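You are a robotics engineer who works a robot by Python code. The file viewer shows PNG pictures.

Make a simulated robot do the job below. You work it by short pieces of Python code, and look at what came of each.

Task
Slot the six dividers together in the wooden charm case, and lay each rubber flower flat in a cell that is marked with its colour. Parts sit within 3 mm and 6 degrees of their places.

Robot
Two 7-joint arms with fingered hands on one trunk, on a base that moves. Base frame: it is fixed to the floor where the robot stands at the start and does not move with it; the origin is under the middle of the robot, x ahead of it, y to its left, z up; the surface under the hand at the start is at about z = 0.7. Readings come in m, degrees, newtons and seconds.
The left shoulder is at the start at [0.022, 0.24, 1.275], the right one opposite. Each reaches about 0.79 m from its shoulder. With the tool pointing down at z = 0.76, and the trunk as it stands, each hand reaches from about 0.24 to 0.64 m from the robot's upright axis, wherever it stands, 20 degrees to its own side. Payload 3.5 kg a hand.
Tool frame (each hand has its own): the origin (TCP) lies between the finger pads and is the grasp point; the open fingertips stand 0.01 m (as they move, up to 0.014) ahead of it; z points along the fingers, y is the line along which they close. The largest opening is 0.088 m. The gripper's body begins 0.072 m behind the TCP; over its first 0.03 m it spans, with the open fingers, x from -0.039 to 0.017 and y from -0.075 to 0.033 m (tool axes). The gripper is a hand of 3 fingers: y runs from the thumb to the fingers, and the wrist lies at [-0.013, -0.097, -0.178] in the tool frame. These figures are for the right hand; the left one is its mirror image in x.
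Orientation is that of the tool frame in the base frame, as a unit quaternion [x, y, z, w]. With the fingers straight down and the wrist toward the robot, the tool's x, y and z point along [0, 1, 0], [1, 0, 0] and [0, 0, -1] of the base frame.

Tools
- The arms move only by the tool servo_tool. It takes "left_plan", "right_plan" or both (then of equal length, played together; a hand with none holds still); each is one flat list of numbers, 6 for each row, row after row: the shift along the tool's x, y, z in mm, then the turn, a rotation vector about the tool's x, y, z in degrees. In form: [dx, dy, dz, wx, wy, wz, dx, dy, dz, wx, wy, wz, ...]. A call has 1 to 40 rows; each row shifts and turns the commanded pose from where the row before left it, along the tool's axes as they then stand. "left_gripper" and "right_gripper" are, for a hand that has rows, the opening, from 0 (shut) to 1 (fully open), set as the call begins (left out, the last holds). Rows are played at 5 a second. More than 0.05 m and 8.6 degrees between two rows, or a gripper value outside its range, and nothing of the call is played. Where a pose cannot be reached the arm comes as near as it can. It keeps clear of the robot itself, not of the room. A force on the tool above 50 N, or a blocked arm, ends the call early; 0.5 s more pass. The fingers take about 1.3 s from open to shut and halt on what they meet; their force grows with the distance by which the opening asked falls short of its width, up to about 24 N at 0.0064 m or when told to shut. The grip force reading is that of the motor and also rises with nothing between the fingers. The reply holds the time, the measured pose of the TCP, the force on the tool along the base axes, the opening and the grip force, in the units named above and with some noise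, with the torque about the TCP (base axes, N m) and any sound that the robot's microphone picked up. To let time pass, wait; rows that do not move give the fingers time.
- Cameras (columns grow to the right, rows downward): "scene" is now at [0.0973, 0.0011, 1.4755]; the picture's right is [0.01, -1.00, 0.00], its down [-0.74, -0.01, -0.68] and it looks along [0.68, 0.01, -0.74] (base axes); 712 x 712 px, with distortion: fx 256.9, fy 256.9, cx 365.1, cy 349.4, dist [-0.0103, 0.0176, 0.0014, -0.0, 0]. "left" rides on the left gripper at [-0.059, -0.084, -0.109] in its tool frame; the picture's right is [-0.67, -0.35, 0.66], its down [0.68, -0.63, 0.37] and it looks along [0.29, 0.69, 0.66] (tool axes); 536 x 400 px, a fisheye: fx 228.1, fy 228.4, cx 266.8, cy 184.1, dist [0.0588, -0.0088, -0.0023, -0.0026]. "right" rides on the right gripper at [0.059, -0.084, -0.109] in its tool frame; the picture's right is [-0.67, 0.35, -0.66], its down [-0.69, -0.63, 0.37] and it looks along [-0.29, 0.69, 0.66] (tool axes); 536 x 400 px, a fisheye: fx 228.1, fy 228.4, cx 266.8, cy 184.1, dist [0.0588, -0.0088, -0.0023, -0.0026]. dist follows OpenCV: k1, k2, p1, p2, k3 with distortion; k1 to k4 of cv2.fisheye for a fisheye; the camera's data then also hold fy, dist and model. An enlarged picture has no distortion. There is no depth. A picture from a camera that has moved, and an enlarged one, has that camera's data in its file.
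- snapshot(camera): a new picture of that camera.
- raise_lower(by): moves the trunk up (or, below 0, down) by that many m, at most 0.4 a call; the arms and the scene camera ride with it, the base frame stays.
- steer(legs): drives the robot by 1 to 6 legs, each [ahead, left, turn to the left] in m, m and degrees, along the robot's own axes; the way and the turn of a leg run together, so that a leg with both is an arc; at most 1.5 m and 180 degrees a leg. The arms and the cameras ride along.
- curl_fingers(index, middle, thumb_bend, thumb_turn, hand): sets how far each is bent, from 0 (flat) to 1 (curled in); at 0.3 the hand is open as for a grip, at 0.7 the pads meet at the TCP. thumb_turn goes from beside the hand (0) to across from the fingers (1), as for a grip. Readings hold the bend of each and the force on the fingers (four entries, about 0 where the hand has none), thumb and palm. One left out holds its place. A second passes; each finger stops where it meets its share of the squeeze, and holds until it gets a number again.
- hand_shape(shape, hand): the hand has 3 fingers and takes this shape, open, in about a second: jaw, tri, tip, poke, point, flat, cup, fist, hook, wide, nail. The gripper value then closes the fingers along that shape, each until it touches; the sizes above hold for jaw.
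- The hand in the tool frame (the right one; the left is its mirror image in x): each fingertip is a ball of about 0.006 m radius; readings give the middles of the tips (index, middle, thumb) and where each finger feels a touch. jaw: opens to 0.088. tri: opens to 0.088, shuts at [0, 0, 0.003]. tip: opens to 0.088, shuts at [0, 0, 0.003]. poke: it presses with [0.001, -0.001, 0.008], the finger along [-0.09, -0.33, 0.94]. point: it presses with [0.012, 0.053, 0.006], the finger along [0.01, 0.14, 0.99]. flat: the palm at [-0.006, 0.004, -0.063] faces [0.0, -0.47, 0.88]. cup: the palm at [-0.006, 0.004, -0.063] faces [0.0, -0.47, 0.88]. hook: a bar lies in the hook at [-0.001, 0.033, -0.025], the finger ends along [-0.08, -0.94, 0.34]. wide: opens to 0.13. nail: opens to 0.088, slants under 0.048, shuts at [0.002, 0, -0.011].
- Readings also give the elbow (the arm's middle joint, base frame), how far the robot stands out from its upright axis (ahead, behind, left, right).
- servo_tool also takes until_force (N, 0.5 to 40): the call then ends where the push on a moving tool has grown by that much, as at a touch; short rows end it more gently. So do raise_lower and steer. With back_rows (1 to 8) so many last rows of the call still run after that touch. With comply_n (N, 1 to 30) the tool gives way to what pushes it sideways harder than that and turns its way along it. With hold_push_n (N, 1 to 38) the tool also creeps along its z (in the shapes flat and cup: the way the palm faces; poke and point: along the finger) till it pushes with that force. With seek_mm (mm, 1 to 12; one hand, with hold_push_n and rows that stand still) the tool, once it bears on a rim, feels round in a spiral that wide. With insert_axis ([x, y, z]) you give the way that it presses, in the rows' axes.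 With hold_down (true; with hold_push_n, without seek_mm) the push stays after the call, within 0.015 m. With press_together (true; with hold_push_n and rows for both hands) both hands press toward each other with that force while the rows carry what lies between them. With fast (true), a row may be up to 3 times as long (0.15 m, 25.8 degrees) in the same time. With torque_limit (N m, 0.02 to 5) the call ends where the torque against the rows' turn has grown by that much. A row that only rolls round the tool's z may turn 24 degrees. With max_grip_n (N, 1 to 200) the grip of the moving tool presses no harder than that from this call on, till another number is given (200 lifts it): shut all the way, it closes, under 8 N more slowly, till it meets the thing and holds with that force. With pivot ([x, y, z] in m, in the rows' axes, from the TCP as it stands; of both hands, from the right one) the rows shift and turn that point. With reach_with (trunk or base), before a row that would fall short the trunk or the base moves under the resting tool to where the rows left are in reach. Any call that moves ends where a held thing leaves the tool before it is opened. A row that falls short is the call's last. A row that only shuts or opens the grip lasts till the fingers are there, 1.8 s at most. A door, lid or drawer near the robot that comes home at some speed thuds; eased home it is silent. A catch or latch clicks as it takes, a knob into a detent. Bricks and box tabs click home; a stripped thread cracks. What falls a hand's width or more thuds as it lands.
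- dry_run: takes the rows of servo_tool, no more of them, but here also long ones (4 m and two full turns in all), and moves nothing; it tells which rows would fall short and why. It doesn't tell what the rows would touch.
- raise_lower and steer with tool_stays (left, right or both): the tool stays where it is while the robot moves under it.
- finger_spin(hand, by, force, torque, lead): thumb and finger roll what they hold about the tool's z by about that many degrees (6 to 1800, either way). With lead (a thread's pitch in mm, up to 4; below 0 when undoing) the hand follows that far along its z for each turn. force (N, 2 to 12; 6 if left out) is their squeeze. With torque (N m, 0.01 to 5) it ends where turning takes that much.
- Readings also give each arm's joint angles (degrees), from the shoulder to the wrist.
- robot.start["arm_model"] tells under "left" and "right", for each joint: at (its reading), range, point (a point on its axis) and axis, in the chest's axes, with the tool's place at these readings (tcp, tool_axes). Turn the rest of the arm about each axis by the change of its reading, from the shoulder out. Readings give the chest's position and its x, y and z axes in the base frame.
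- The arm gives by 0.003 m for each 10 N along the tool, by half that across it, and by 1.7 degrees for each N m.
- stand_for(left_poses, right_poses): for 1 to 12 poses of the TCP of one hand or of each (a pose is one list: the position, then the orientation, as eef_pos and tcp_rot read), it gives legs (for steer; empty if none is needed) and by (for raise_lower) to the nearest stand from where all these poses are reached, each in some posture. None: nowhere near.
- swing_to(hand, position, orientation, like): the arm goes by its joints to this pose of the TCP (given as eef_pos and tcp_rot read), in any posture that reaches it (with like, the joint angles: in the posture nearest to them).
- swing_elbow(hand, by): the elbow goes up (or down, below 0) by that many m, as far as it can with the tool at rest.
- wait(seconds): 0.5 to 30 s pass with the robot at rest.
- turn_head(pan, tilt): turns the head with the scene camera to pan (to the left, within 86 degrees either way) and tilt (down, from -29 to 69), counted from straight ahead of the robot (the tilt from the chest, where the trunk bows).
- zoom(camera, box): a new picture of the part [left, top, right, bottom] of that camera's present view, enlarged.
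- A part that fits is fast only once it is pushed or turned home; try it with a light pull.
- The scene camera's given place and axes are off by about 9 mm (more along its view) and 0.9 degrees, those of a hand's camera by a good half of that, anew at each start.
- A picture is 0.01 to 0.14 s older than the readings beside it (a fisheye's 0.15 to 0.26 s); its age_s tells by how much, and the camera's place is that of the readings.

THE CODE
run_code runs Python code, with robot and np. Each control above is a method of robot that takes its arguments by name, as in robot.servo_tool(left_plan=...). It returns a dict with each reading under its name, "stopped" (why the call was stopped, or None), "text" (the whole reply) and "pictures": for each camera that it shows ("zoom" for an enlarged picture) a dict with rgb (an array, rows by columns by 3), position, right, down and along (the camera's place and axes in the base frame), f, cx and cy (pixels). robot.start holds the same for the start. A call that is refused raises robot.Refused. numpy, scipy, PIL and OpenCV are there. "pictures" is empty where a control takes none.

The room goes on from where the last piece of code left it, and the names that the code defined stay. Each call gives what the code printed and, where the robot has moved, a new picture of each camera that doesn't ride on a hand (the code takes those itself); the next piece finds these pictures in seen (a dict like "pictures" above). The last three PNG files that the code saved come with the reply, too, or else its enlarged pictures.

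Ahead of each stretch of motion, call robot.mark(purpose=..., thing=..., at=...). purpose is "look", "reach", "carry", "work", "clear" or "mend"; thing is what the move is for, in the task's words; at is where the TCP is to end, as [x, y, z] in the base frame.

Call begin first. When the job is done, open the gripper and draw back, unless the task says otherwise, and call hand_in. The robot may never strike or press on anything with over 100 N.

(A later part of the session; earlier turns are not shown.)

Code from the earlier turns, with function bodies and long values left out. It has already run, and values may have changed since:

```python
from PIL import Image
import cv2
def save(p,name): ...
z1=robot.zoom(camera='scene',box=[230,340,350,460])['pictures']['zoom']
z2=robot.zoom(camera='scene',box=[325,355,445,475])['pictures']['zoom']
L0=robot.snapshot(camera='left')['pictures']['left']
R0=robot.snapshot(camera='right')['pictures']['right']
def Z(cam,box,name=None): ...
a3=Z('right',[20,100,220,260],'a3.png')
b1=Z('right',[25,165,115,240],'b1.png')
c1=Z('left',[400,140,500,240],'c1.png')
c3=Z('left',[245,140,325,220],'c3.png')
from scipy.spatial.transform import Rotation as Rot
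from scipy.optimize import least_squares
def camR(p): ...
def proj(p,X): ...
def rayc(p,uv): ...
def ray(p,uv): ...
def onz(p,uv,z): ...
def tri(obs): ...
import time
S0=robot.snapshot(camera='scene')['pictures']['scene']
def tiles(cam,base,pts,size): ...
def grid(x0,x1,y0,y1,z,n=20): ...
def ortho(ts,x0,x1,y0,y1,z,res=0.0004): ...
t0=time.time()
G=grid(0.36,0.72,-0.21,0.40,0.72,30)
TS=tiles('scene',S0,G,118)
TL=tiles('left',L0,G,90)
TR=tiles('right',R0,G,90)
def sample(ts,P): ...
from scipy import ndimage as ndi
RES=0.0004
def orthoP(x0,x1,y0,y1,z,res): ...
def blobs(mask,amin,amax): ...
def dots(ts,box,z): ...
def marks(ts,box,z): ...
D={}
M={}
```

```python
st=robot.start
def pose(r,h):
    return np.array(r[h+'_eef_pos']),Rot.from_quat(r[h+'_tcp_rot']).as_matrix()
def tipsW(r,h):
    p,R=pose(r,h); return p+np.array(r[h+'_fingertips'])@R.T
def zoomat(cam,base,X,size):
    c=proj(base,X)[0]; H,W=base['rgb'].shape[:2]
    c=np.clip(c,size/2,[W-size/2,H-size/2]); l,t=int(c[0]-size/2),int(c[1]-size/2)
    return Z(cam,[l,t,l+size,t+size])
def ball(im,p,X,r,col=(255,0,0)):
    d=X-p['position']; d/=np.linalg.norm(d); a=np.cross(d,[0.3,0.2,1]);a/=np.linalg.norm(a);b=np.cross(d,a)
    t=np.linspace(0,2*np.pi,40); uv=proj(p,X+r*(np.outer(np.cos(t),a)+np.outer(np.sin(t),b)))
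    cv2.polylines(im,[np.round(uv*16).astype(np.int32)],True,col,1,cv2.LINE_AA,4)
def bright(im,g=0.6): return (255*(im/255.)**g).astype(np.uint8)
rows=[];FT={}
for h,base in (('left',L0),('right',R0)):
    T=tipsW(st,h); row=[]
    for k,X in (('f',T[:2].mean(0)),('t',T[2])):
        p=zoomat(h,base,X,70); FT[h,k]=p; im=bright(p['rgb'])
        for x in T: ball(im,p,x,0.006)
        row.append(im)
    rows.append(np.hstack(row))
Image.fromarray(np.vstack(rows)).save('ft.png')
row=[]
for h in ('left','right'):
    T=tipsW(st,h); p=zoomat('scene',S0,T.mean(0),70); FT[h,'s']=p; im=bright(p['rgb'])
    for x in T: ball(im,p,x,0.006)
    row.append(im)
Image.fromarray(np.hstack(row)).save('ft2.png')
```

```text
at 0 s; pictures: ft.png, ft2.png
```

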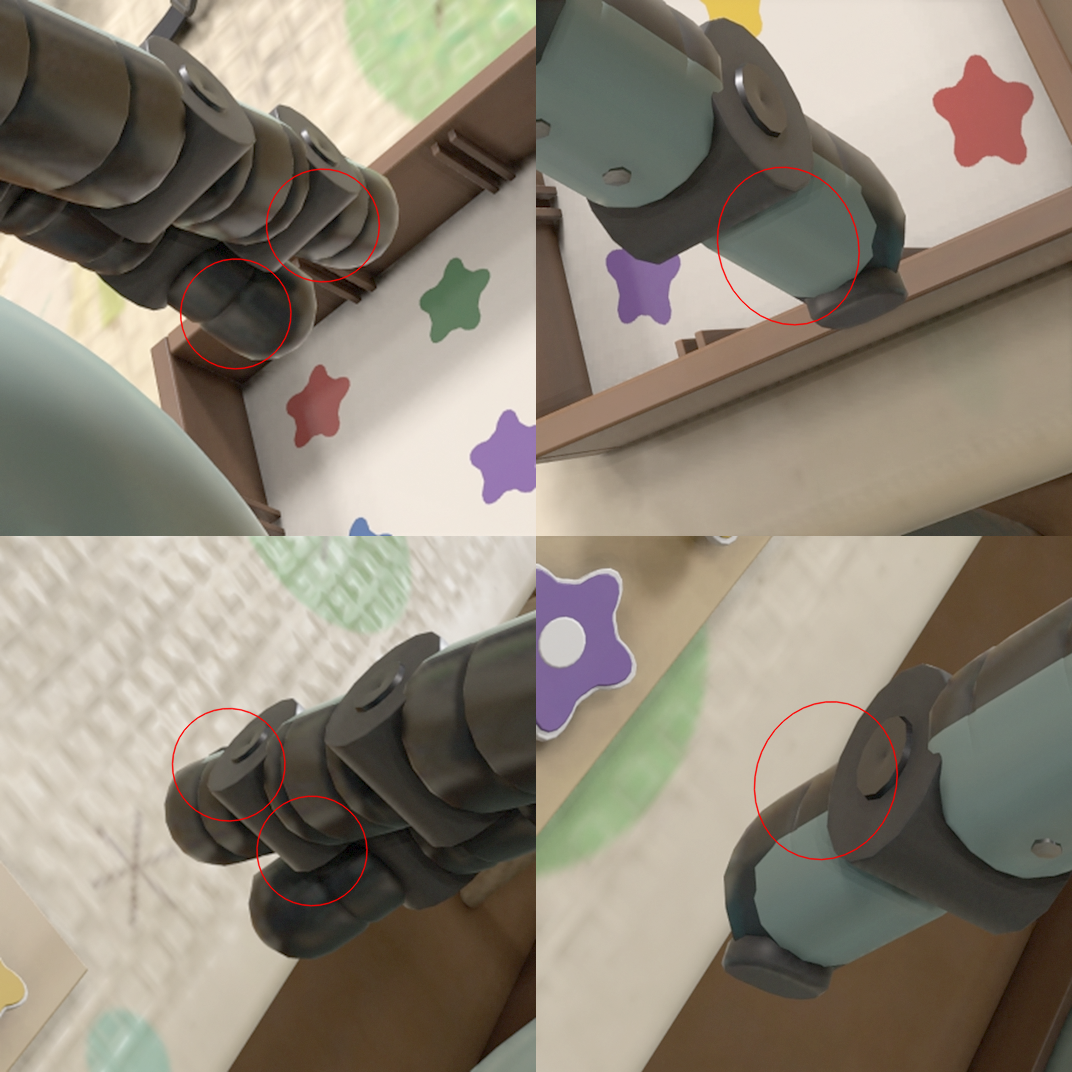

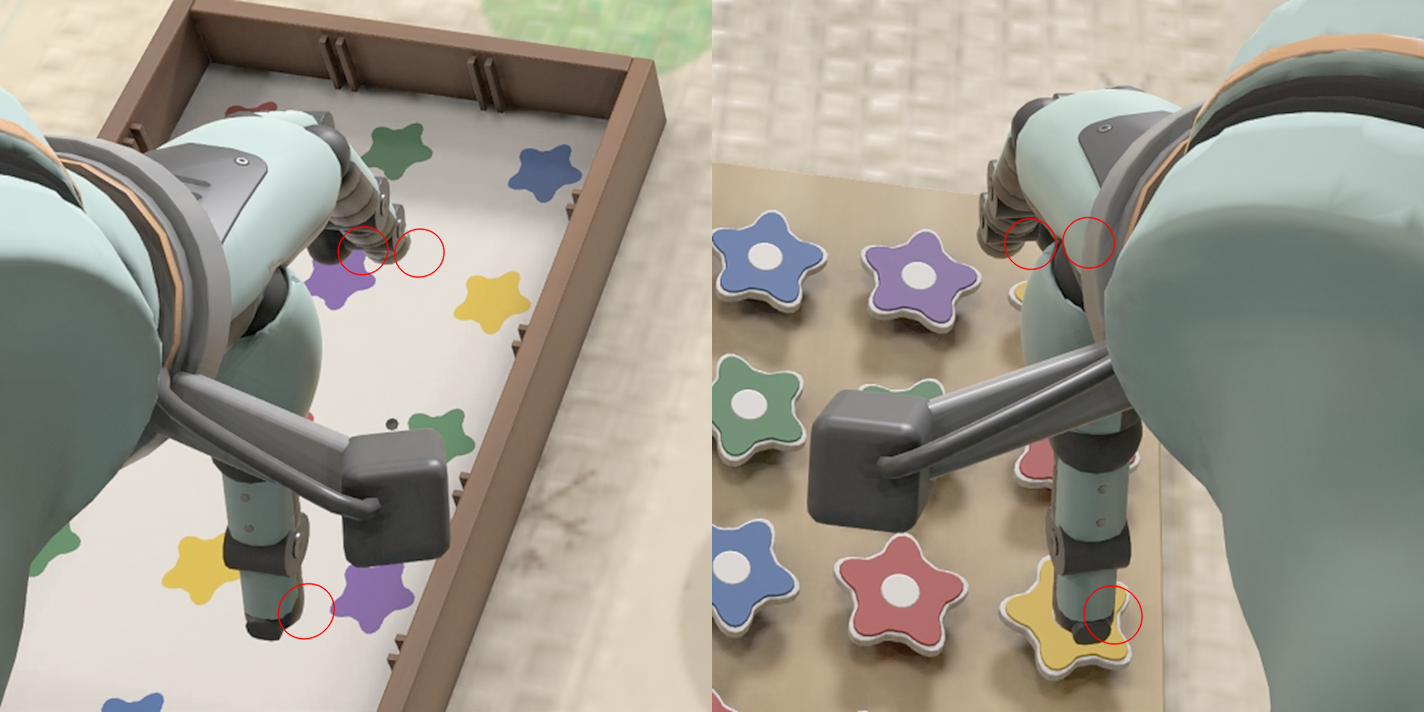

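```python
CAL={c:np.zeros(6) for c in ('scene','left','right')}
def corr(p,d):
    R=camR(p); R2=R@Rot.from_rotvec(d[3:]).as_matrix()
    q=dict(p); q['position']=p['position']+R@d[:3]; q['right'],q['down'],q['along']=R2.T
    return q
def Rz(a): return Rot.from_euler('z',a,degrees=True).as_matrix()
def dirc(p,X):
    c=(np.atleast_2d(X)-p['position'])@camR(p); return c/np.linalg.norm(c,axis=1)[:,None]
# observations: (view, kind, idx, dir in cam frame, sigma rad)
VIEWS={'s0':('scene',S0),'l0':('left',L0),'r0':('right',R0)}
OBS=[]
def cellidx(X,c,yaw,px,py):
    l=(X[:3]-c)@Rz(yaw); return int(round(l[0]/px)),int(round(l[1]/py))
for n,v in (('s','s0'),('l','l0'),('r','r0')):
    p=VIEWS[v][1]
    for X in D[n]:
        OBS.append((v,'dot',cellidx(X,np.array([.52,-.124,.73]),-8.4,.062,.0535),dirc(p,X[:3])[0],0.0004))
    for X in M[n]:
        if n=='s' and X[3]<2100: continue
        OBS.append((v,'mark',cellidx(X,np.array([.555,.285,.716]),-9.6,.056,.056),dirc(p,X[:3])[0],0.0005))
FOBS=[] # (view, hand, name, dir, sigma)
def fo(v,h,name,p,uv,s): FOBS.append((v,h,name,rayc(p,uv)[0],s))
fo('l0','left','index',FT['left','f'],(343,217),0.004); fo('l0','left','middle',FT['left','f'],(260,305),0.004)
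fo('r0','right','index',FT['right','f'],(220,274),0.004); fo('r0','right','middle',FT['right','f'],(305,367),0.004)
fo('l0','left','nail',FT['left','t'],(322,303),0.004); fo('r0','right','nail',FT['right','t'],(242,434),0.004)
fo('s0','left','nail',FT['left','s'],(265,629),0.001); fo('s0','right','nail',FT['right','s'],(380,631),0.001)
fo('l0','left','screw',FT['left','t'],(82,176),0.002); fo('r0','right','screw',FT['right','t'],(510,312),0.002)
fo('s0','left','screw',FT['left','s'],(247,527),0.0006); fo('s0','right','screw',FT['right','s'],(389,522),0.0006)
fo('l0','left','hub',FT['left','t'],(229,97),0.003); fo('r0','right','hub',FT['right','t'],(349,221),0.003)
fo('s0','left','hub',FT['left','s'],(300,547),0.001); fo('s0','right','hub',FT['right','s'],(341,547),0.001)
fo('s0','left','index',FT['left','s'],(386,240),0.002); fo('s0','right','index',FT['right','s'],(292,233),0.002)
def unpack(x):
    d={'scene':x[0:6],'left':x[6:12],'right':x[12:18],'case':x[18:24],'board':x[24:30],'nail':x[30:33],'screw':x[33:36],'hub':x[36:39]}
    for i,v in enumerate(VIEWS): d[v]=x[39+6*i:45+6*i]
    return d
def gp(g,ij): return g[:3]+Rz(g[3])@np.array([ij[0]*g[4],ij[1]*g[5],0])
EXTRA=[]
def resid(x):
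    d=unpack(x); r=[]; C={v:corr(p,d[c]+d[v]) for v,(c,p) in VIEWS.items()}
    CR={v:camR(C[v]) for v in C}
    def e(v,X,u,s):
        c=(X-C[v]['position'])@CR[v]; return (c/np.linalg.norm(c)-u)/s
    for v,k,ij,u,s in OBS: r.append(e(v,gp(d['case' if k=='mark' else 'board'],ij),u,s))
    for v,h,name,u,s in FOBS:
        p,R=pose(st,h)
        if name in('index','middle'): t=np.array(st[h+'_fingertips'][0 if name=='index' else 1])
        else: t=d[name]*([1,1,1] if h=='right' else [-1,1,1])
        r.append(e(v,p+R@t,u,s))
    r.append(d['scene']/np.array([.004,.004,.007,.009,.009,.009]))
    for h in('left','right'): r.append(d[h]/np.array([.0025,.0025,.004,.005,.005,.005]))
    for v in VIEWS: r.append(d[v]/np.array([.0003]*3+[.0012]*3))
    for f in EXTRA: r.append(f(d))
    return np.concatenate(r)
x0=np.r_[np.zeros(18),.555,.285,.716,-9.6,.056,.056,.52,-.124,.73,-8.4,.062,.0535,0,-.055,.005,0,-.055,-.025,.008,-.05,-.015,np.zeros(6*len(VIEWS))]
sol=least_squares(resid,x0,loss='soft_l1',x_scale='jac'); d=unpack(sol.x)
sd=unpack(np.sqrt(np.diag(np.linalg.inv(sol.jac.T@sol.jac))))
for k in d: print(k,d[k],' +-',sd[k])
r=resid(sol.x); print(np.round(np.linalg.norm(r[:3*(len(OBS)+len(FOBS))].reshape(-1,3),axis=1),1))
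```

```text
scene [ 0.0027  0.0027  0.0033 -0.0005  0.0061 -0.0023]  +- [0.0011 0.0013 0.0019 0.0019 0.002  0.0017]
left [-0.0035  0.0004 -0.0024 -0.0031  0.0053  0.0003]  +- [0.0005 0.0006 0.0023 0.0018 0.0019 0.0015]
right [-0.0007 -0.0052  0.0053 -0.0008  0.0093 -0.0023]  +- [0.0005 0.0006 0.0021 0.002  0.0018 0.0015]
case [ 0.5617  0.2867  0.7089 -9.5626  0.0565  0.0565]  +- [0.0031 0.0019 0.0039 0.0974 0.0004 0.0005]
board [ 0.5257 -0.1295  0.7233 -8.4259  0.0635  0.0547]  +- [0.0027 0.0012 0.0038 0.0817 0.0005 0.0004]
nail [ 0.0002 -0.0572 -0.0004]  +- [0.0013 0.0018 0.0027]
screw [ 0.0018 -0.0486 -0.0291]  +- [0.0012 0.0017 0.0021]
hub [ 0.0092 -0.0459 -0.0168]  +- [0.0014 0.0019 0.0028]
s0 [ 0.      0.      0.     -0.      0.0001 -0.    ]  +- [0.0003 0.0003 0.0003 0.0012 0.0012 0.0012]
l0 [-0.      0.     -0.     -0.0002  0.0002  0.    ]  +- [0.0003 0.0003 0.0003 0.0012 0.0012 0.0012]
r0 [-0.     -0.      0.     -0.      0.0003 -0.0001]  +- [0.0003 0.0003 0.0003 0.0012 0.0012 0.0012]
[0.1 0.2 0.2 0.1 0.1 0.1 0.3 0.  0.2 0.1 0.1 0.1 0.1 0.1 0.2 0.3 0.2 0.3 0.2 0.1 0.3 0.3 0.2 0.4 1.  0.4 0.6 0.4 0.2 1.3 0.1 0.3 0.3 0.1 0.4 0.4 0.3 0.3 0.3
 0.2 0.3 0.3 0.4 0.1 0.4 0.2 0.5 0.4 0.6 0.2 0.5 0.1 0.3 0.4 0.2 0.1 0.1 0.2 0.3 0.3 0.6 0.2 0.4 0.6 0.4 0.4 0.5 0.3 0.3 0.3 1.3 0.2 0.4 1.  0.5 1.7 0.2 0.1]
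at 0 s; pictures: none, as the robot has not moved
```

```python
CASE=d['case'].copy(); BOARD=d['board'].copy()
for c,v in (('scene','s0'),('left','l0'),('right','r0')): CAL[c]=d[c]+d[v]
cs=lambda p:corr(p,CAL['scene']); cl=lambda p:corr(p,CAL['left']); cr=lambda p:corr(p,CAL['right'])
def loc(g,X): return (np.asarray(X)-[g[0],g[1],0])@Rz(g[3])
def wld(g,l): return np.asarray(l)@Rz(g[3]).T+[g[0],g[1],0]
def show(name,g,obs):
    X,r=tri(obs); print(name,X,'local',loc(g,X),r)
show('board corner',BOARD,[(cs(z2),(47,594)),(cl(c1),(213,422)),(cr(b1),(81,228))])
show('long2 near end top',BOARD,[(cs(z2),(241,518)),(cl(c1),(396,178)),(cr(b1),(398,316))])
show('case corner',CASE,[(cs(z1),(519,149)),(cl(c3),(313,34)),(cr(a3),(380,68))])
# higher-res tiles
def lgrid(g,x0,x1,y0,y1,z,n=20): return wld(g,grid(x0,x1,y0,y1,z,n))
TS2=tiles('scene',S0,np.vstack([lgrid(CASE,-.16,.16,-.1,.1,.72),lgrid(BOARD,-.17,.17,-.09,.22,.72)]),100)
TL2=tiles('left',L0,np.vstack([lgrid(CASE,-.16,.16,-.1,.1,.72),lgrid(BOARD,-.17,.17,-.09,.22,.72)]),50)
TR2=tiles('right',R0,np.vstack([lgrid(CASE,-.16,.16,-.1,.1,.72),lgrid(BOARD,-.17,.17,-.09,.22,.72)]),50)
print(len(TS2),len(TL2),len(TR2))
def lortho(ts,g,x0,x1,y0,y1,z,res,step=0.01,gam=0.7):
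    im=bright(sample(ts,wld(g,orthoP(x0,x1,y0,y1,z,res))),gam)
    if step:
        for x in np.arange(np.ceil(x0/step),x1/step)*step:
            r=int(round((x1-x)/res)); cv2.line(im,(0,r),(12,r),(255,0,0),1); cv2.putText(im,'%d'%round(x*1000),(14,r+4),0,0.35,(255,0,0),1)
        for y in np.arange(np.ceil(y0/step),y1/step)*step:
            c=int(round((y1-y)/res)); cv2.line(im,(c,0),(c,12),(255,0,0),1); cv2.putText(im,'%d'%round(y*1000),(c-10,24),0,0.35,(255,0,0),1)
    return im
TSc=[cs(t) for t in TS+TS2]; TLc=[cl(t) for t in TL+TL2]; TRc=[cr(t) for t in TR+TR2]
ims=[lortho(T,BOARD,-.17,.18,.08,.22,0.734,0.0003) for T in (TSc,TLc,TRc)]
Image.fromarray(np.hstack(ims)).save('o1.png')
ims=[lortho(T,CASE,-.16,.16,-.1,.1,0.740,0.0004) for T in (TSc,TLc,TRc)]
Image.fromarray(np.hstack(ims)).save('o2.png')
```

```text
board corner [0.3773 0.0893 0.709 ] local [-0.1789  0.1947  0.709 ] [0.1 0.  0.1]
long2 near end top [ 0.4036 -0.0063  0.7393] local [-0.1388  0.104   0.7393] [0.3 0.3 0.4]
case corner [0.6889 0.1718 0.7417] local [ 0.1445 -0.0921  0.7417] [0.8 0.8 0.8]
6 38 35
at 0 s; pictures: o1.png, o2.png
```

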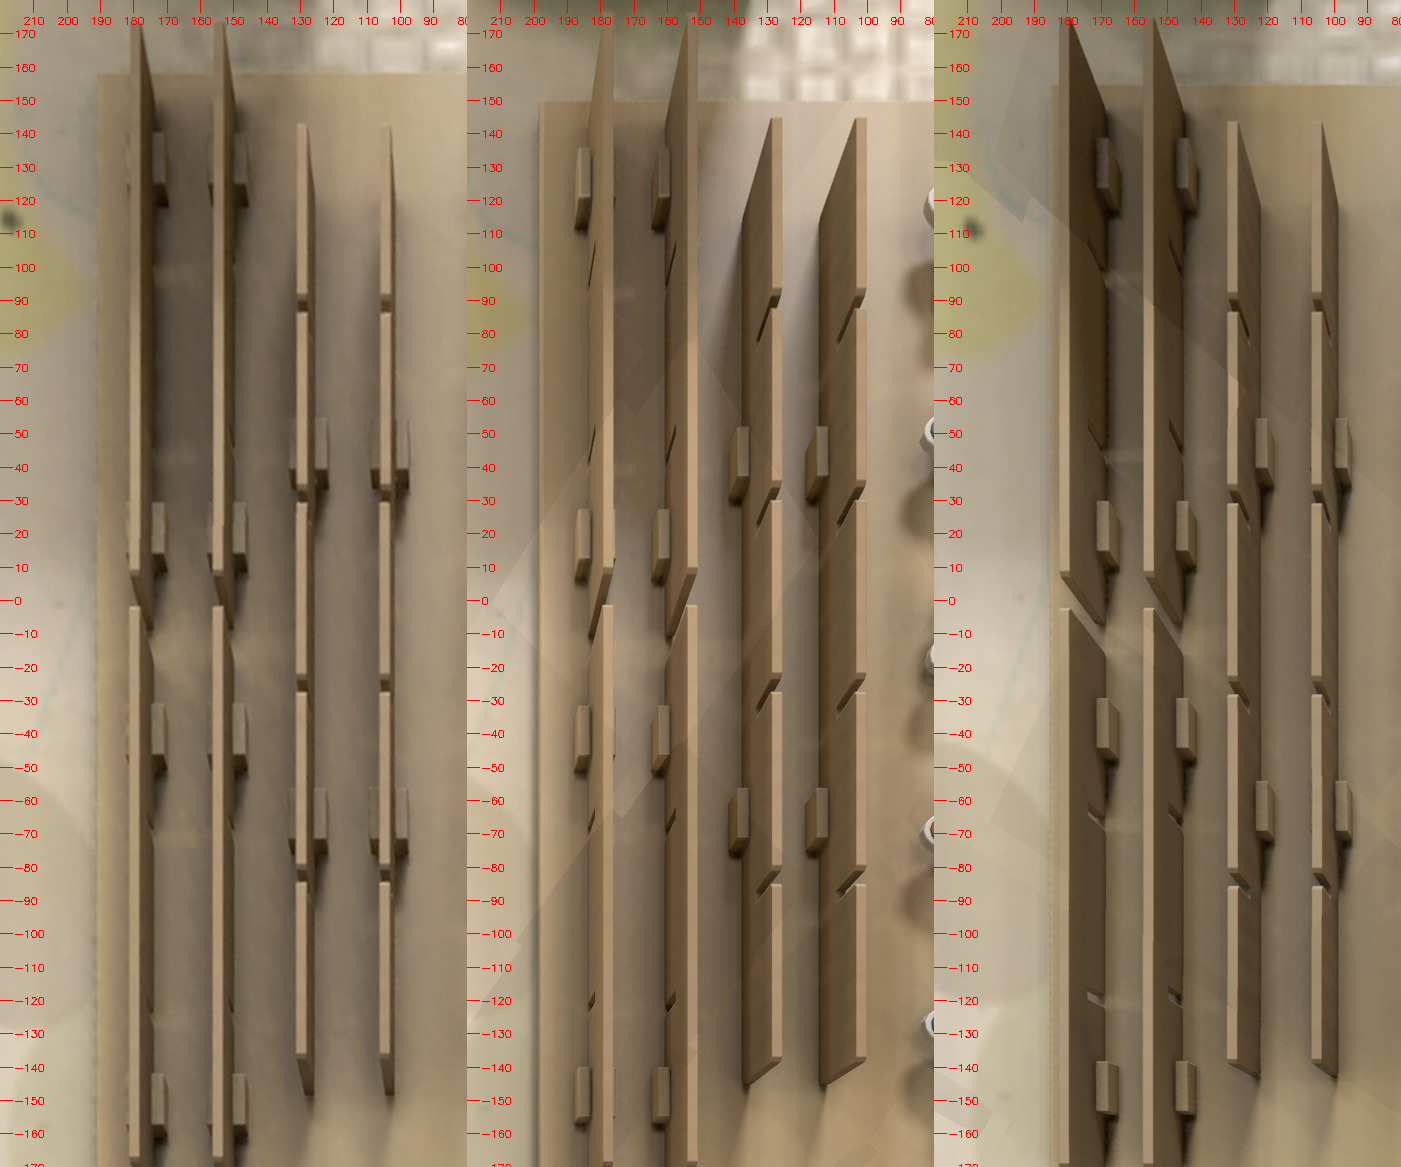

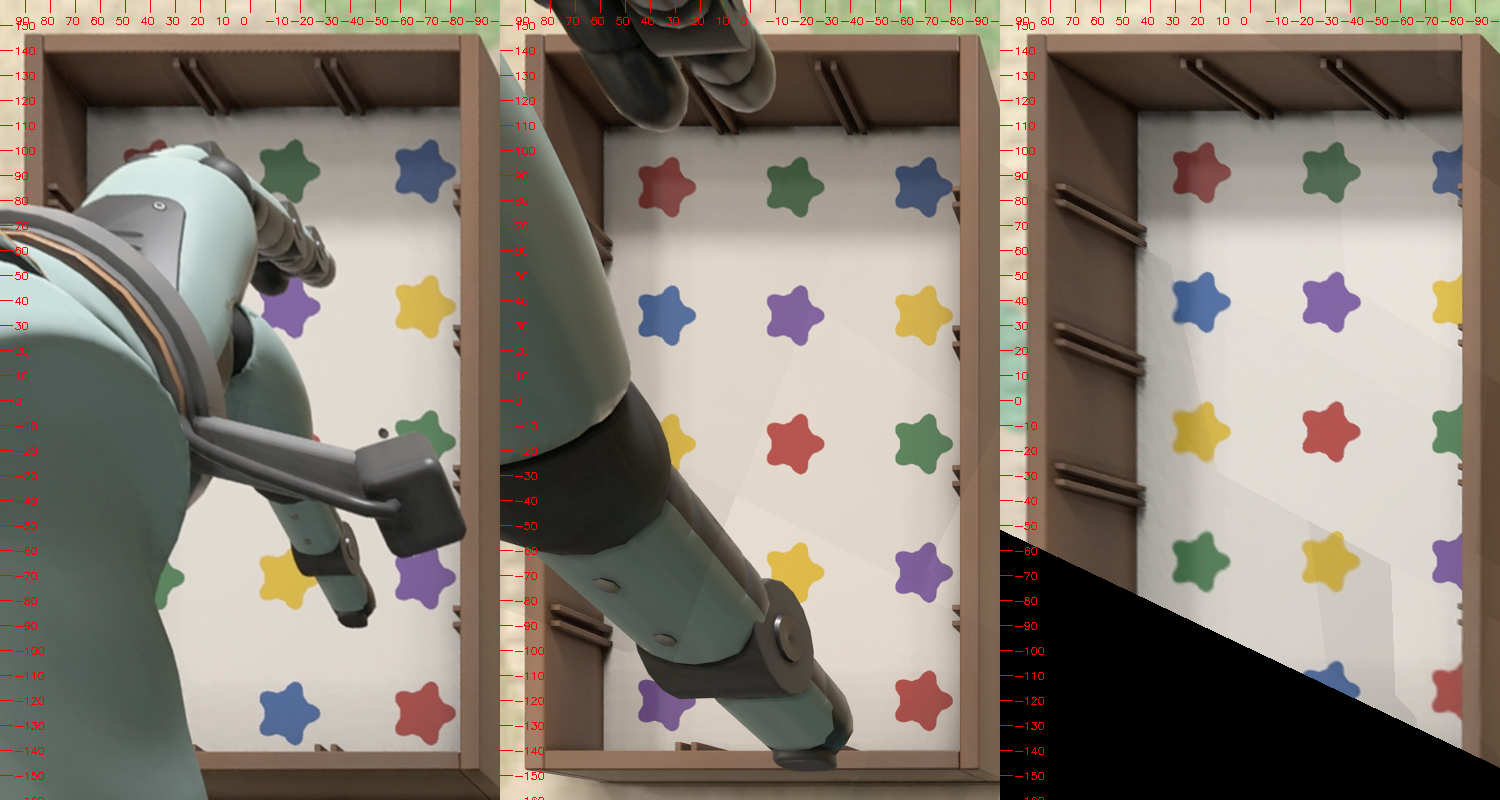

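```python
def vplane(ts,g,ax,c,u0,u1,z0,z1,res,gam=0.6):
    us=np.arange(u0,u1,res); zs=np.arange(z1,z0,-res)
    U,Zz=np.meshgrid(us,zs)
    P=np.stack([U,np.full_like(U,c),Zz],-1) if ax=='x' else np.stack([np.full_like(U,c),U,Zz],-1)
    im=bright(sample(ts,wld(g,P)),gam)
    for z in np.arange(np.ceil(z0/.005),z1/.005)*.005:
        r=int(round((z1-z)/res)); cv2.line(im,(0,r),(12,r),(255,0,0),1); cv2.putText(im,'%d'%round(z*1000),(14,r+4),0,0.35,(255,0,0),1)
    for u in np.arange(np.ceil(u0/.01),u1/.01)*.01:
        k=int(round((u-u0)/res)); cv2.line(im,(k,0),(k,12),(255,0,0),1); cv2.putText(im,'%d'%round(u*1000),(k-10,24),0,0.35,(255,0,0),1)
    return im
ims=[vplane(TLc,BOARD,'x',0.1056,-.17,.17,.70,.75,.00025),vplane(TRc,BOARD,'x',0.1763,-.17,.17,.70,.75,.00025),vplane(TRc,CASE,'x',0.0785,-.17,.17,.70,.75,.00025)]
Image.fromarray(np.vstack(ims)).save('o1.png')
ims=[lortho(T,BOARD,-.16,-.03,-.03,.09,0.7233,0.00018) for T in (TRc,TLc)]
Image.fromarray(np.hstack(ims)).save('o2.png')
p1=zoomat('left',cl(L0),gp(BOARD,(2,-1)),36); p2=zoomat('left',cl(L0),gp(BOARD,(0,-1)),36)
Image.fromarray(bright(np.hstack([p1['rgb'],p2['rgb']]),0.5)).save('o3.png')
```

```text
at 0 s; pictures: o1.png, o2.png, o3.png
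```

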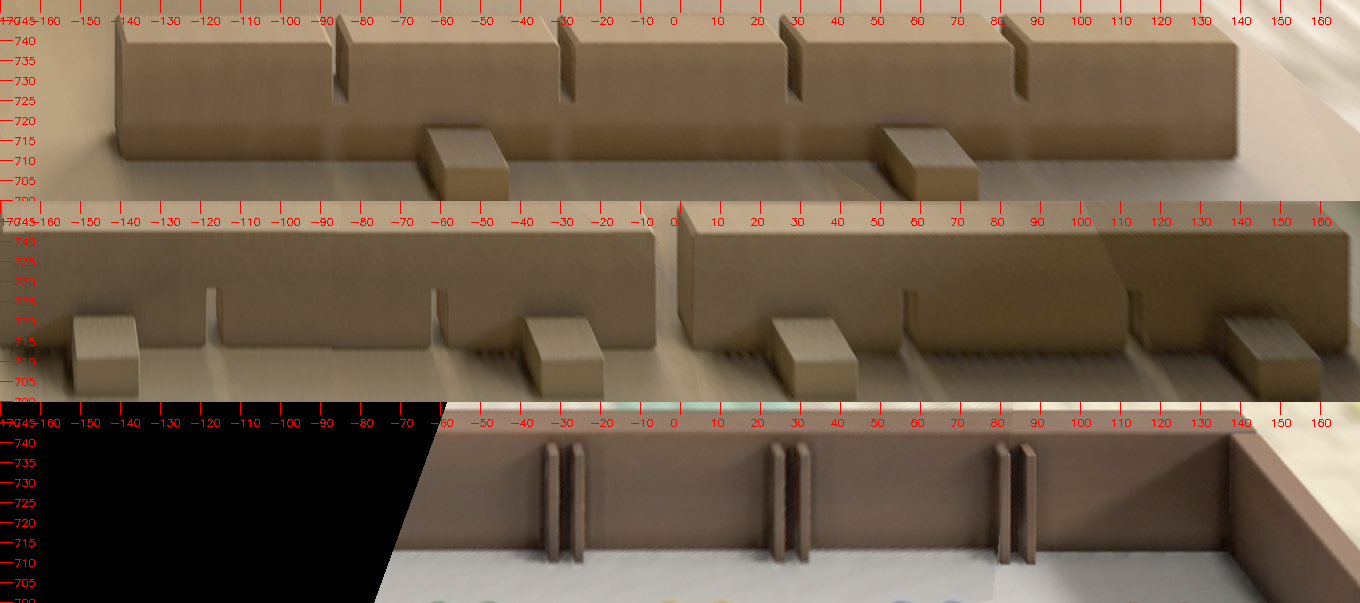

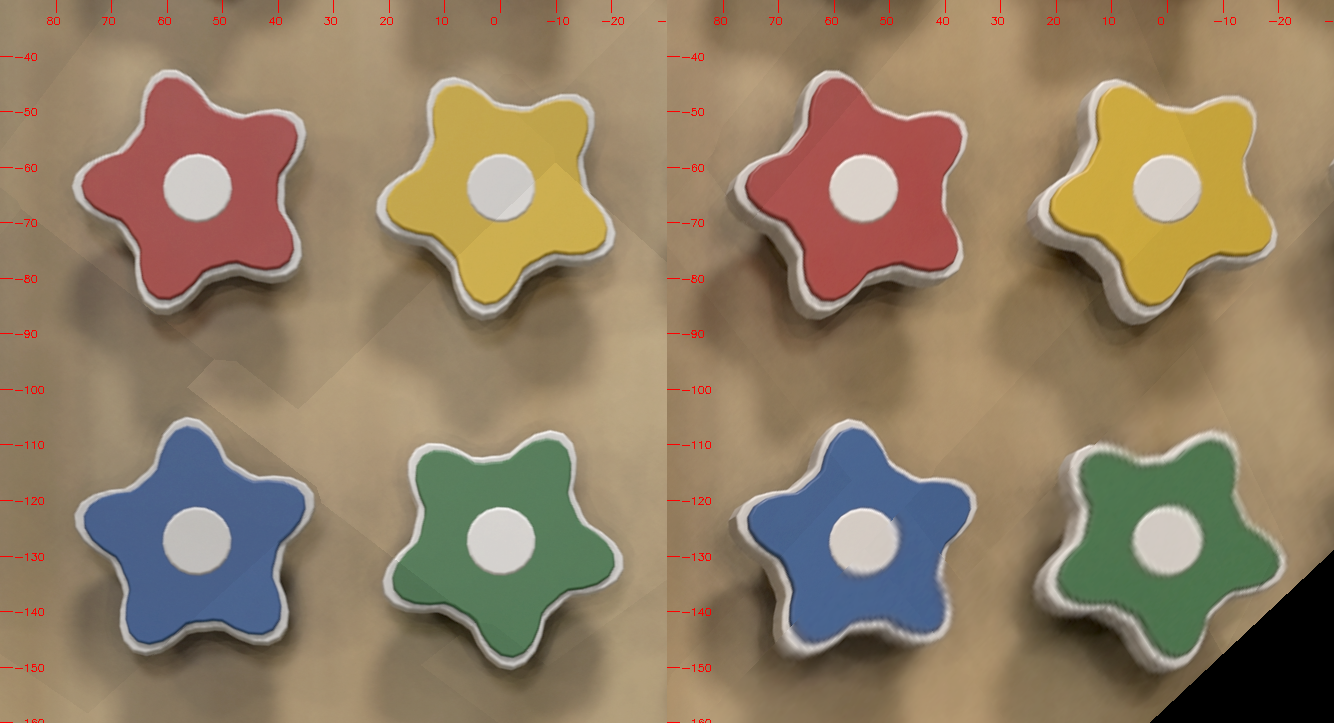

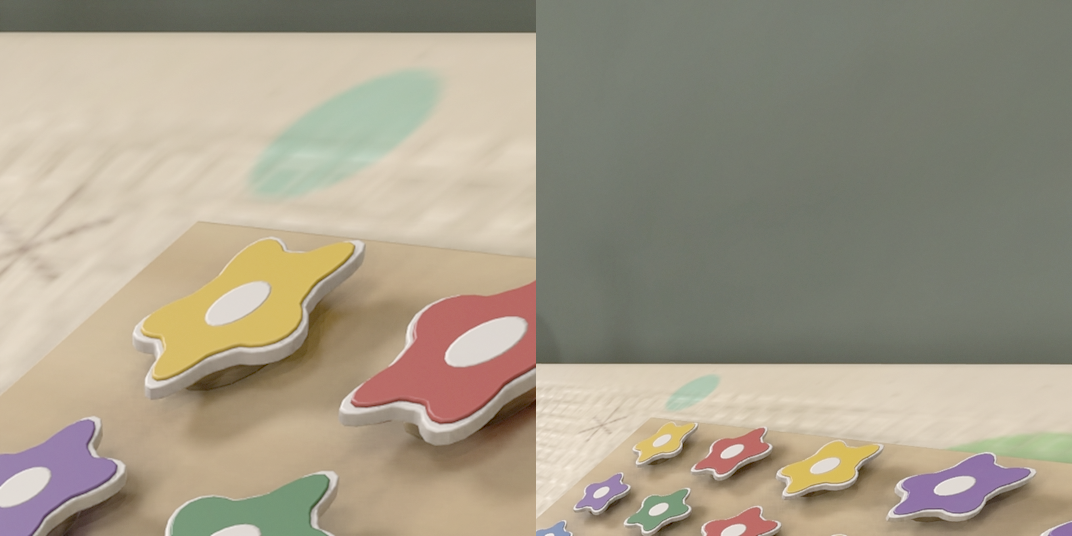

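```python
def Rtool(yaw):  # yaw = heading of the tool's y axis in the base frame
    return Rz(yaw)@np.array([[0,1,0],[1,0,0],[0,0,-1.]])
def P7(p,yaw): return list(map(float,p))+list(map(float,Rot.from_matrix(Rtool(yaw)).as_quat()))
by,cy=BOARD[3],CASE[3]
def div_poses(s):
    return [P7(wld(BOARD,[0,.104,.73]),by+s*90),P7(wld(CASE,[0,.028,.73]),cy+s*90),P7(wld(BOARD,[.088,.153,.73]),by+s*90),P7(wld(BOARD,[-.088,.177,.73]),by+s*90),P7(wld(CASE,[.085,0,.73]),cy),P7(wld(CASE,[-.085,0,.73]),cy)]
def fl_poses(s):
    return [P7(gp(BOARD,(2,-1)),by+s*45),P7(gp(BOARD,(-2,-1)),by+s*45),P7(gp(CASE,(2,1))+[0,0,.02],cy+s*45),P7(gp(CASE,(-2,1))+[0,0,.02],cy+s*45)]
for nm,kw in (('L div',dict(left_poses=div_poses(-1))),('L fl',dict(left_poses=fl_poses(-1))),('L all',dict(left_poses=div_poses(-1)+fl_poses(-1))),('R div',dict(right_poses=div_poses(1))),('R fl',dict(right_poses=fl_poses(1))),('R all',dict(right_poses=div_poses(1)+fl_poses(1)))):
    try: r=robot.stand_for(**kw); print(nm,r['text'])
    except robot.Refused as e: print(nm,'refused',e)
```

```text
L div legs: [[0.075, -0.075, 0.0]]
by: -0.3
L fl legs: [[0.075, 0.0, 0.0], [0.0, 0.0, -30.0]]
by: -0.2
L all legs: [[0.075, 0.0, 0.0], [0.0, 0.0, -30.0]]
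by: -0.2
R div legs: [[0.15, 0.225, 0.0]]
by: -0.2
R fl legs: [[0.15, 0.225, 0.0]]
by: -0.2
R all legs: [[0.15, 0.225, 0.0]]
by: -0.2
at 0 s; pictures: scene
```

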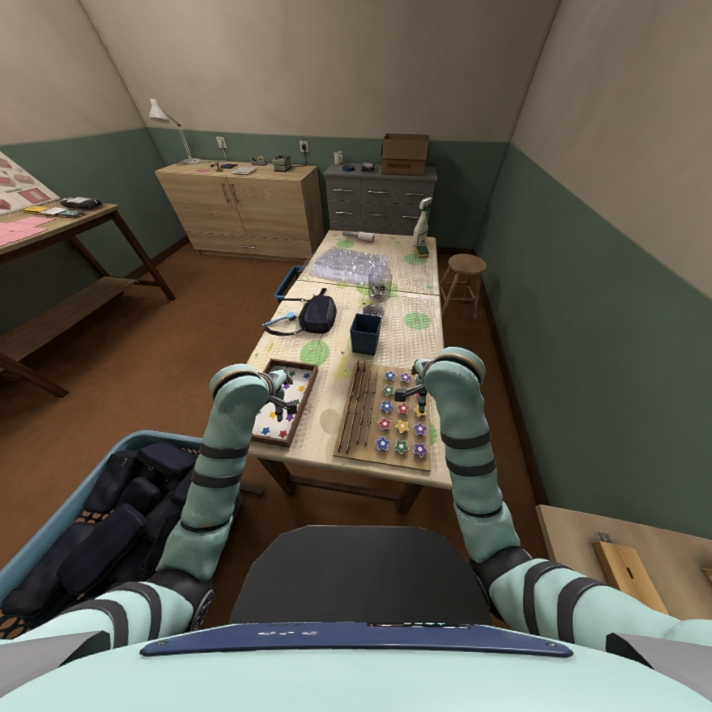

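```python
def lortho_full(ps,x0,x1,y0,y1,z,res):
    P=orthoP(x0,x1,y0,y1,z,res); out=[]
    for p in ps:
        uv=proj(p,P.reshape(-1,3)).reshape(P.shape[0],P.shape[1],2).astype(np.float32)
        im=bright(cv2.remap(p['rgb'],uv[...,0],uv[...,1],cv2.INTER_CUBIC),0.55)
        for x in np.arange(np.ceil(x0/.1),x1/.1)*.1:
            r=int(round((x1-x)/res)); cv2.line(im,(0,r),(im.shape[1],r),(255,0,0),1); cv2.putText(im,'%.1f'%x,(14,r-2),0,0.35,(255,255,0),1)
        for y in np.arange(np.ceil(y0/.1),y1/.1)*.1:
            c=int(round((y1-y)/res)); cv2.line(im,(c,0),(c,im.shape[0]),(255,0,0),1); cv2.putText(im,'%.1f'%y,(c+2,24),0,0.35,(255,255,0),1)
        out.append(im)
    return out
a=lortho_full([cl(L0),cr(R0),cs(S0)],-.2,.7,-.6,.8,0.25,0.003)
b=lortho_full([cl(L0),cr(R0),cs(S0)],-.2,.7,-.6,.8,0.05,0.003)
Image.fromarray(np.vstack([np.hstack(a),np.hstack(b)])).save('o1.png')
Image.fromarray(bright(np.hstack([cv2.resize(L0['rgb'][200:,200:],None,fx=2.5,fy=2.5),cv2.resize(R0['rgb'][200:,:200],None,fx=2.5,fy=2.5)]),0.5)).save('o2.png')
```

```text
at 0 s; pictures: o1.png, o2.png
```

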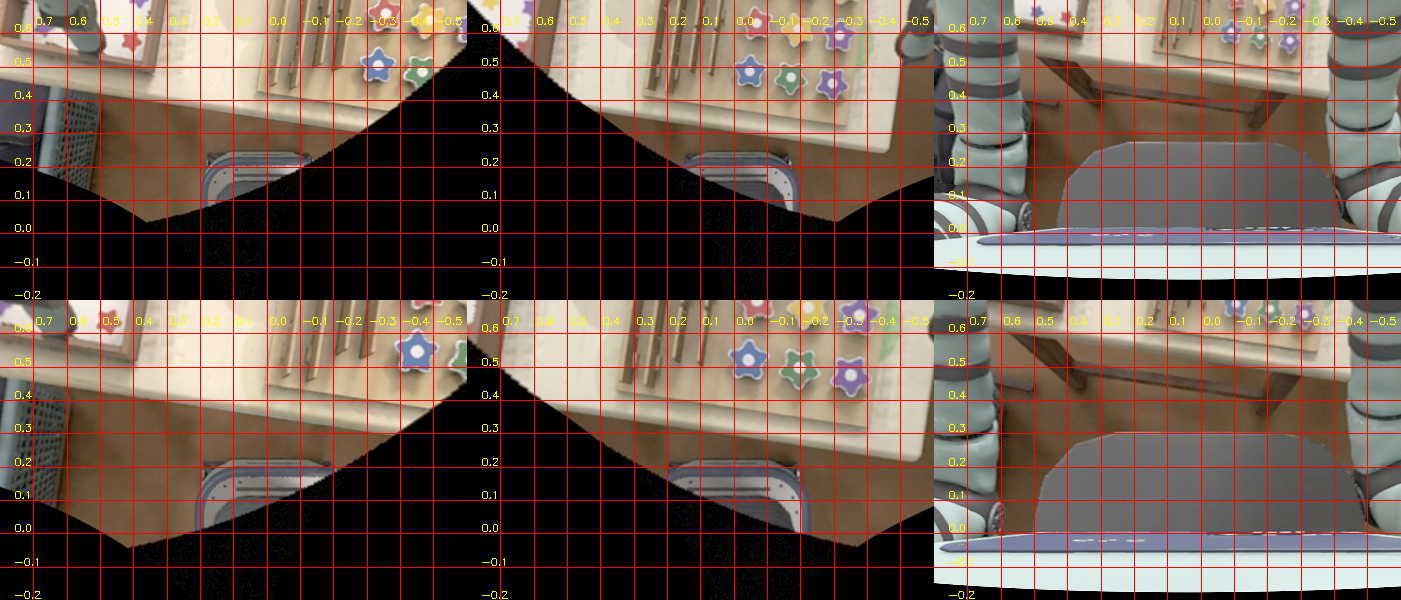

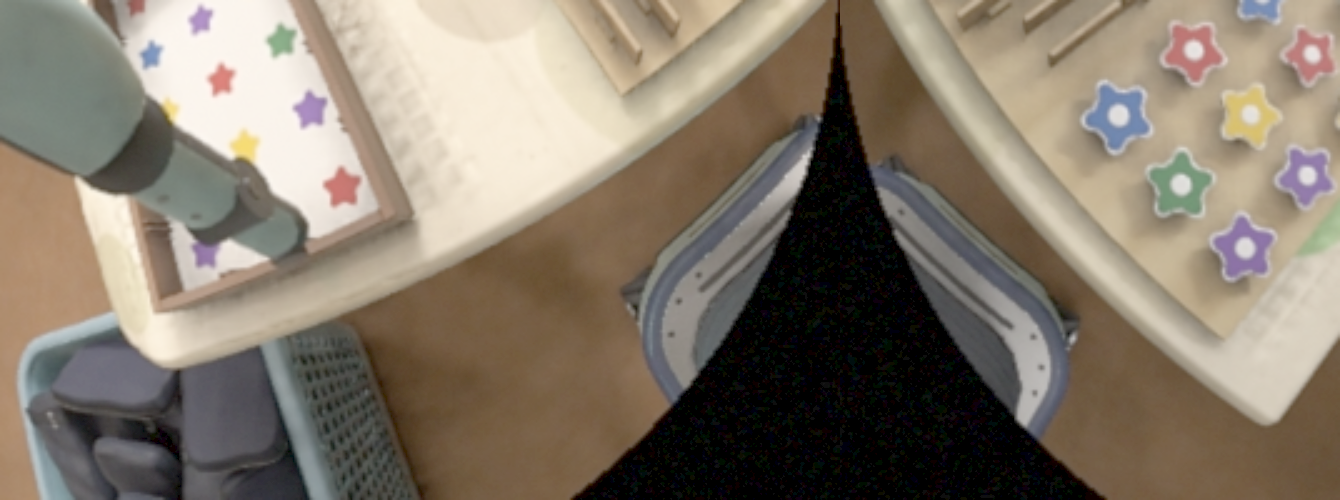

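```python
AM=st['arm_model']
def fk(h,q,full=False):
    m=AM[h]; R=np.eye(3); t=np.zeros(3); pts=[];axs=[]
    for i in range(7):
        a=np.array(m['axis'][i]);a=a/np.linalg.norm(a); p=np.array(m['point'][i])
        pts.append(R@p+t); axs.append(R@a)
        th=np.radians(q[i]-m['at'][i]); K=np.array([[0,-a[2],a[1]],[a[2],0,-a[0]],[-a[1],a[0],0]])
        Ri=np.eye(3)+np.sin(th)*K+(1-np.cos(th))*K@K
        t=t+R@(p-Ri@p); R=R@Ri
    P=R@np.array(m['tcp'])+t; Rt=R@np.array(m['tool_axes']).T
    return (P,Rt,np.array(pts),np.array(axs)) if full else (P,Rt)
def ik(h,P,Rt,q0,it=60):
    rg=np.array(AM[h]['range']); q=np.array(q0,float); mid=rg.mean(1); hw=(rg[:,1]-rg[:,0])/2
    for k in range(it):
        p,R,pts,axs=fk(h,q,True)
        e=np.r_[P-p,0.3*Rot.from_matrix(Rt@R.T).as_rotvec()]
        J=np.vstack([np.cross(axs,p-pts).T,0.3*axs.T])
        Ji=J.T@np.linalg.inv(J@J.T+1e-4*np.eye(6))
        u=(q-mid)/hw
        dq=Ji@e+(np.eye(7)-Ji@J)@(-0.3*u**5)*(k<it-10)
        dq*=min(1,0.3/max(np.abs(dq).max(),1e-9))
        q=np.clip(q+np.degrees(dq),rg[:,0],rg[:,1])
    p,R,pts,axs=fk(h,q,True)
    return q,np.linalg.norm(P-p),np.min(np.minimum(q-rg[:,0],rg[:,1]-q)),pts
CH0=np.array(st['chest position']); CA0=np.array(st['chest axes']).T
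print(CH0+CA0@fk('left',st['left_joint angles'])[0], CH0+CA0.T@fk('left',st['left_joint angles'])[0], st['left_eef_pos'])
```

```text
[0.4256 0.1902 0.9385] [0.4463 0.1904 0.9678] [0.4262, 0.1906, 0.9355]
at 0 s; pictures: none, as the robot has not moved
```

```python
def evalstand(h,bx,byy,hd,dz,poses,verbose=False):
    Rb=Rz(hd); ch=np.array([bx,byy,0])+Rb@(CH0+[0,0,dz]); Rc=Rb@CA0
    out=[]
    for p,yaw in poses:
        P=Rc.T@(np.array(p)-ch); Rt=Rc.T@Rtool(yaw)
        q,e,mg,pts=ik(h,P,Rt,AM[h]['at'],40)
        ext=np.linalg.norm(pts[5]-pts[1])
        out.append((e,mg,q[3],(ch+Rc@pts[3])[2]))
        if verbose: print(np.round(p,3),round(yaw),np.round(q),round(e*1000,1),'elbow',ch+Rc@pts[3])
    return np.array(out)
def posesfor(s,fy):
    return [(wld(BOARD,[0,.104,.73]),by+s*90),(wld(CASE,[0,.028,.73]),cy+s*90),(wld(BOARD,[.088,.153,.73]),by+s*90),(wld(BOARD,[-.088,.177,.73]),by+s*90),(wld(CASE,[.085,0,.73]),cy),(wld(CASE,[-.085,0,.73]),cy)]+\
      [(gp(BOARD,ij),by+fy[0]+dd) for ij in((2,-1),(-2,-1),(2,1)) for dd in(-36,36)]+[(gp(CASE,ij)+[0,0,.02],cy+fy[1]) for ij in((2,1),(-2,1),(2,-1),(-2,-1))]
print('left');_=evalstand('left',.075,0,-30,-.2,posesfor(-1,(-45,-36)),True)
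print('right');_=evalstand('right',.15,.225,0,-.2,posesfor(1,(0,36)),True)
```

```text
left
[ 0.541 -0.027  0.73 ] -98 [ 18.  40. -17. 104.  95. -90. -14.] 0.0 elbow [0.4017 0.2967 0.859 ]
[0.566 0.314 0.73 ] -100 [ -14.   58.   19.   86.  131. -107.  -55.] 0.0 elbow [0.3104 0.4423 0.9266]
[0.635 0.009 0.73 ] -98 [ 26.  40. -10.  82. 103. -96. -29.] 0.0 elbow [0.4323 0.2728 0.8772]
[0.465 0.058 0.73 ] -98 [ -3.  49.  -9. 123.  96. -86. -15.] 0.0 elbow [0.3302 0.3875 0.8714]
[0.646 0.273 0.73 ] -10 [ -7.  33.  27. 107.  58. -88.  32.] 0.0 elbow [0.282  0.3591 0.8292]
[0.478 0.301 0.73 ] -10 [-34.  14.  36. 135.  61. -87.  23.] 0.0 elbow [0.1081 0.35   0.8323]
[ 0.643 -0.202  0.723] -89 [ 50.  16. -19.  53.  78. -79. -23.] 0.0 elbow [0.4535 0.0994 0.9047]
[ 0.643 -0.202  0.723] -17 [ 43.   9. -24.  70.  26. -90.  72.] 0.0 elbow [0.412  0.0859 0.8673]
[ 0.392 -0.165  0.723] -89 [ 23.  23. -41. 115.  61. -89.  24.] 0.0 elbow [0.3748 0.2055 0.8176]
[ 0.392 -0.165  0.723] -17 [   8.   -6.  -42.  112.   10. -120.   87.] 0.0 elbow [0.2322 0.1274 0.7814]
[ 0.659 -0.094  0.723] -89 [ 38.  27. -13.  68.  86. -88. -23.] 0.0 elbow [0.4484 0.1829 0.8779]
[ 0.659 -0.094  0.723] -17 [ 29.  15. -13.  88.  30. -94.  61.] 0.0 elbow [0.3903 0.1588 0.8294]
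[0.683 0.324 0.729] -46 [ -1.  46.  30.  79.  93. -89. -20.] 0.0 elbow [0.3388 0.3856 0.8748]
[0.46  0.361 0.729] -46 [-35.  22.  49. 118. 102. -97. -21.] 0.0 elbow [0.1228 0.3891 0.8547]
[0.664 0.212 0.729] -46 [ -0.  42.  19.  96.  82. -85.  -2.] 0.0 elbow [0.3329 0.3667 0.8553]
[0.441 0.25  0.729] -46 [-38.  20.  32. 135.  84. -88.  -6.] 0.0 elbow [0.1043 0.3762 0.8517]
right
[ 0.541 -0.027  0.73 ] 82 [ 16.  46. -15. 102. 109. -96. -28.] 0.0 elbow [ 0.2708 -0.2213  0.8754]
[0.566 0.314 0.73 ] 80 [ 46.  12. -49.  84.  77. -78.   1.] 0.0 elbow [ 0.4073 -0.0229  0.8761]
[0.635 0.009 0.73 ] 82 [  33.   34.  -18.   79.  105. -100.  -32.] 0.0 elbow [ 0.3565 -0.159   0.8781]
[0.465 0.058 0.73 ] 82 [ 10.  43. -23. 122.  95. -91. -13.] 0.0 elbow [ 0.2392 -0.2114  0.8543]
[0.646 0.273 0.73 ] -10 [  45.   -1.  -44.   77.   31. -107.   99.] 0.0 elbow [0.3882 0.0413 0.8639]
[0.478 0.301 0.73 ] -10 [  12.  -14.  -52.  102.    9. -124.   98.] 0.0 elbow [0.2361 0.0823 0.7962]
[ 0.643 -0.202  0.723] -44 [  19.   17.   13.   93.   23. -100.   65.] 0.0 elbow [ 0.2951 -0.1034  0.812 ]
[ 0.643 -0.202  0.723] 28 [ 19.  37.  11.  79.  81. -88. -12.] 0.0 elbow [ 0.2867 -0.1939  0.858 ]
[ 0.392 -0.165  0.723] -44 [ -27.   15.   10.  141.   29. -103.   72.] 0.0 elbow [ 0.0414 -0.093   0.8109]
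[ 0.392 -0.165  0.723] 28 [-29.  30.  25. 128.  87. -87.  -9.] 0.0 elbow [ 0.0335 -0.1706  0.8517]
[ 0.659 -0.094  0.723] -44 [  23.    8.    3.   95.   16. -107.   77.] 0.0 elbow [ 0.3103 -0.0514  0.807 ]
[ 0.659 -0.094  0.723] 28 [ 20.  32.  -1.  89.  71. -85.   3.] 0.0 elbow [ 0.2983 -0.1661  0.8436]
[0.683 0.324 0.729] 26 [ 58.   3. -53.  63.  45. -72.  57.] 0.0 elbow [0.4338 0.0359 0.9154]
[0.46  0.361 0.729] 26 [  30.   -3.  -63.  102.   32. -109.   83.] 0.0 elbow [0.3214 0.0402 0.8158]
[0.664 0.212 0.729] 26 [ 40.  14. -38.  86.  46. -83.  48.] 0.0 elbow [ 0.3864 -0.0464  0.8577]
[0.441 0.25  0.729] 26 [   9.    6.  -52.  124.   27. -110.   63.] 0.0 elbow [ 0.225  -0.0232  0.7775]
at 0 s; pictures: none, as the robot has not moved
```

```python
for dz in (-.10,-.13,-.16,-.2):
    o=evalstand('left',.077,0,-30,dz,posesfor(-1,(-45,-36)))
    print(dz,'maxerr',o[:,0].max().round(4),'min margin',o[:,1].min().round(),'elbow flex',o[:,2].round(),'min elbow z',o[:,3].min().round(3))
```

```text
-0.1 maxerr 0.0 min margin 12.0 elbow flex [ 89.  71.  66. 109.  93. 118.  14.  50. 100.  97.  49.  72.  63. 103.  81. 118.] min elbow z 0.877
-0.13 maxerr 0.0 min margin 20.0 elbow flex [ 94.  76.  72. 114.  98. 124.  36.  58. 105. 103.  57.  78.  69. 108.  87. 124.] min elbow z 0.847
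-0.16 maxerr 0.0 min margin 15.0 elbow flex [ 99.  81.  77. 118. 103. 129.  45.  64. 110. 107.  63.  83.  74. 113.  91. 129.] min elbow z 0.818
-0.2 maxerr 0.0 min margin 9.0 elbow flex [104.  86.  82. 124. 108. 135.  54.  70. 115. 112.  69.  88.  80. 118.  96. 135.] min elbow z 0.781
at 0 s; pictures: none, as the robot has not moved
```

```python
robot.mark(purpose='reach',thing='first long divider',at=[0.541,-0.027,0.735])
r=robot.steer(legs=[[0.075,0.02,-30]]); print(r['text'])
r=robot.turn_head(pan=36,tilt=52); print(r['text'])
S1=robot.snapshot(camera='scene')['pictures']['scene']; L1=robot.snapshot(camera='left')['pictures']['left']
st1=r
save(L1,'l.png')
```

```text
time: 1.8
left_eef_pos: [0.5429, -0.0493, 0.9368]
left_tcp_rot: [0.868, 0.497, -0.001, -0.001]
left_ft_force: [-0.1, -0.4, -0.1]
left_torque: [0.0, 0.02, 0.0]
left_width: 0.0874
left_grip_force: 0.2
left_shape: jaw
left_bend: [0.3, 0.3, 0.3, 0.97]
left_finger forces: [0.1, 0.0, 0.1, 0.1, 0.1, 0.1]
left_fingertips: [[-0.0051, 0.0493, 0.0026], [0.0093, 0.05, 0.0028], [0.0004, -0.0498, 0.0008]]
left_joint angles: [7.8, 4.0, -7.5, 119.5, 32.2, -106.9, 44.4]
left_elbow: [0.2748, 0.1806, 0.9784]
right_eef_pos: [0.383, -0.3216, 0.9804]
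right_tcp_rot: [0.867, 0.498, -0.001, -0.002]
right_ft_force: [0.5, -0.3, 0.0]
right_torque: [0.0, -0.02, -0.01]
right_width: 0.0876
right_grip_force: 0.1
right_shape: jaw
right_bend: [0.3, 0.3, 0.3, 0.97]
right_finger forces: [0.0, 0.1, 0.1, 0.0, 0.0, 0.0]
right_fingertips: [[0.005, 0.0492, 0.0024], [-0.009, 0.05, 0.0028], [0.0003, -0.05, 0.0013]]
right_joint angles: [13.5, -5.2, -13.2, 121.1, 28.2, -119.7, 52.5]
right_elbow: [0.0691, -0.2271, 0.9876]
trunk travel left (down, up): [-0.35, 0.105]
robot x, y, heading: [0.08, -0.0011, -30.0]
stands out: [0.491, 0.254, 0.308, 0.301]
chest position: [0.0632, 0.0091, 1.275]
chest axes: [[0.8636, -0.503, -0.0334], [0.5033, 0.8641, -0.0006], [0.0292, -0.0163, 0.9994]]
head pan, tilt: [0.4, 45.6]
time: 3.2
left_eef_pos: [0.5425, -0.0492, 0.937]
left_tcp_rot: [0.868, 0.497, 0.0, 0.0]
left_ft_force: [-0.4, -0.1, 0.7]
left_torque: [-0.03, 0.04, 0.04]
left_width: 0.0874
left_grip_force: 0.1
left_shape: jaw
left_bend: [0.3, 0.3, 0.3, 0.97]
left_finger forces: [0.1, 0.0, 0.0, 0.0, 0.0, 0.0]
left_fingertips: [[-0.0051, 0.0493, 0.0026], [0.0093, 0.05, 0.0028], [0.0004, -0.0498, 0.0008]]
left_joint angles: [7.9, 4.0, -7.4, 119.2, 32.2, -106.8, 44.3]
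left_elbow: [0.2772, 0.1776, 0.9776]
right_eef_pos: [0.3826, -0.3217, 0.9806]
right_tcp_rot: [0.867, 0.498, -0.001, -0.001]
right_ft_force: [0.1, 0.4, 0.6]
right_torque: [-0.01, 0.02, -0.01]
right_width: 0.0876
right_grip_force: 0.2
right_shape: jaw
right_bend: [0.3, 0.3, 0.3, 0.97]
right_finger forces: [0.0, 0.0, 0.0, 0.0, 0.1, 0.0]
right_fingertips: [[0.005, 0.0492, 0.0024], [-0.009, 0.05, 0.0028], [0.0003, -0.05, 0.0013]]
right_joint angles: [13.7, -5.2, -13.2, 120.8, 28.2, -119.6, 52.4]
right_elbow: [0.0714, -0.2282, 0.9873]
trunk travel left (down, up): [-0.35, 0.105]
robot x, y, heading: [0.08, -0.0011, -30.0]
stands out: [0.49, 0.254, 0.308, 0.301]
chest position: [0.0611, 0.0101, 1.274]
chest axes: [[0.8637, -0.5029, -0.0321], [0.5032, 0.8642, -0.0003], [0.0279, -0.0159, 0.9995]]
head pan, tilt: [35.9, 52.0]
at 3 s; pictures: scene, l.png
```

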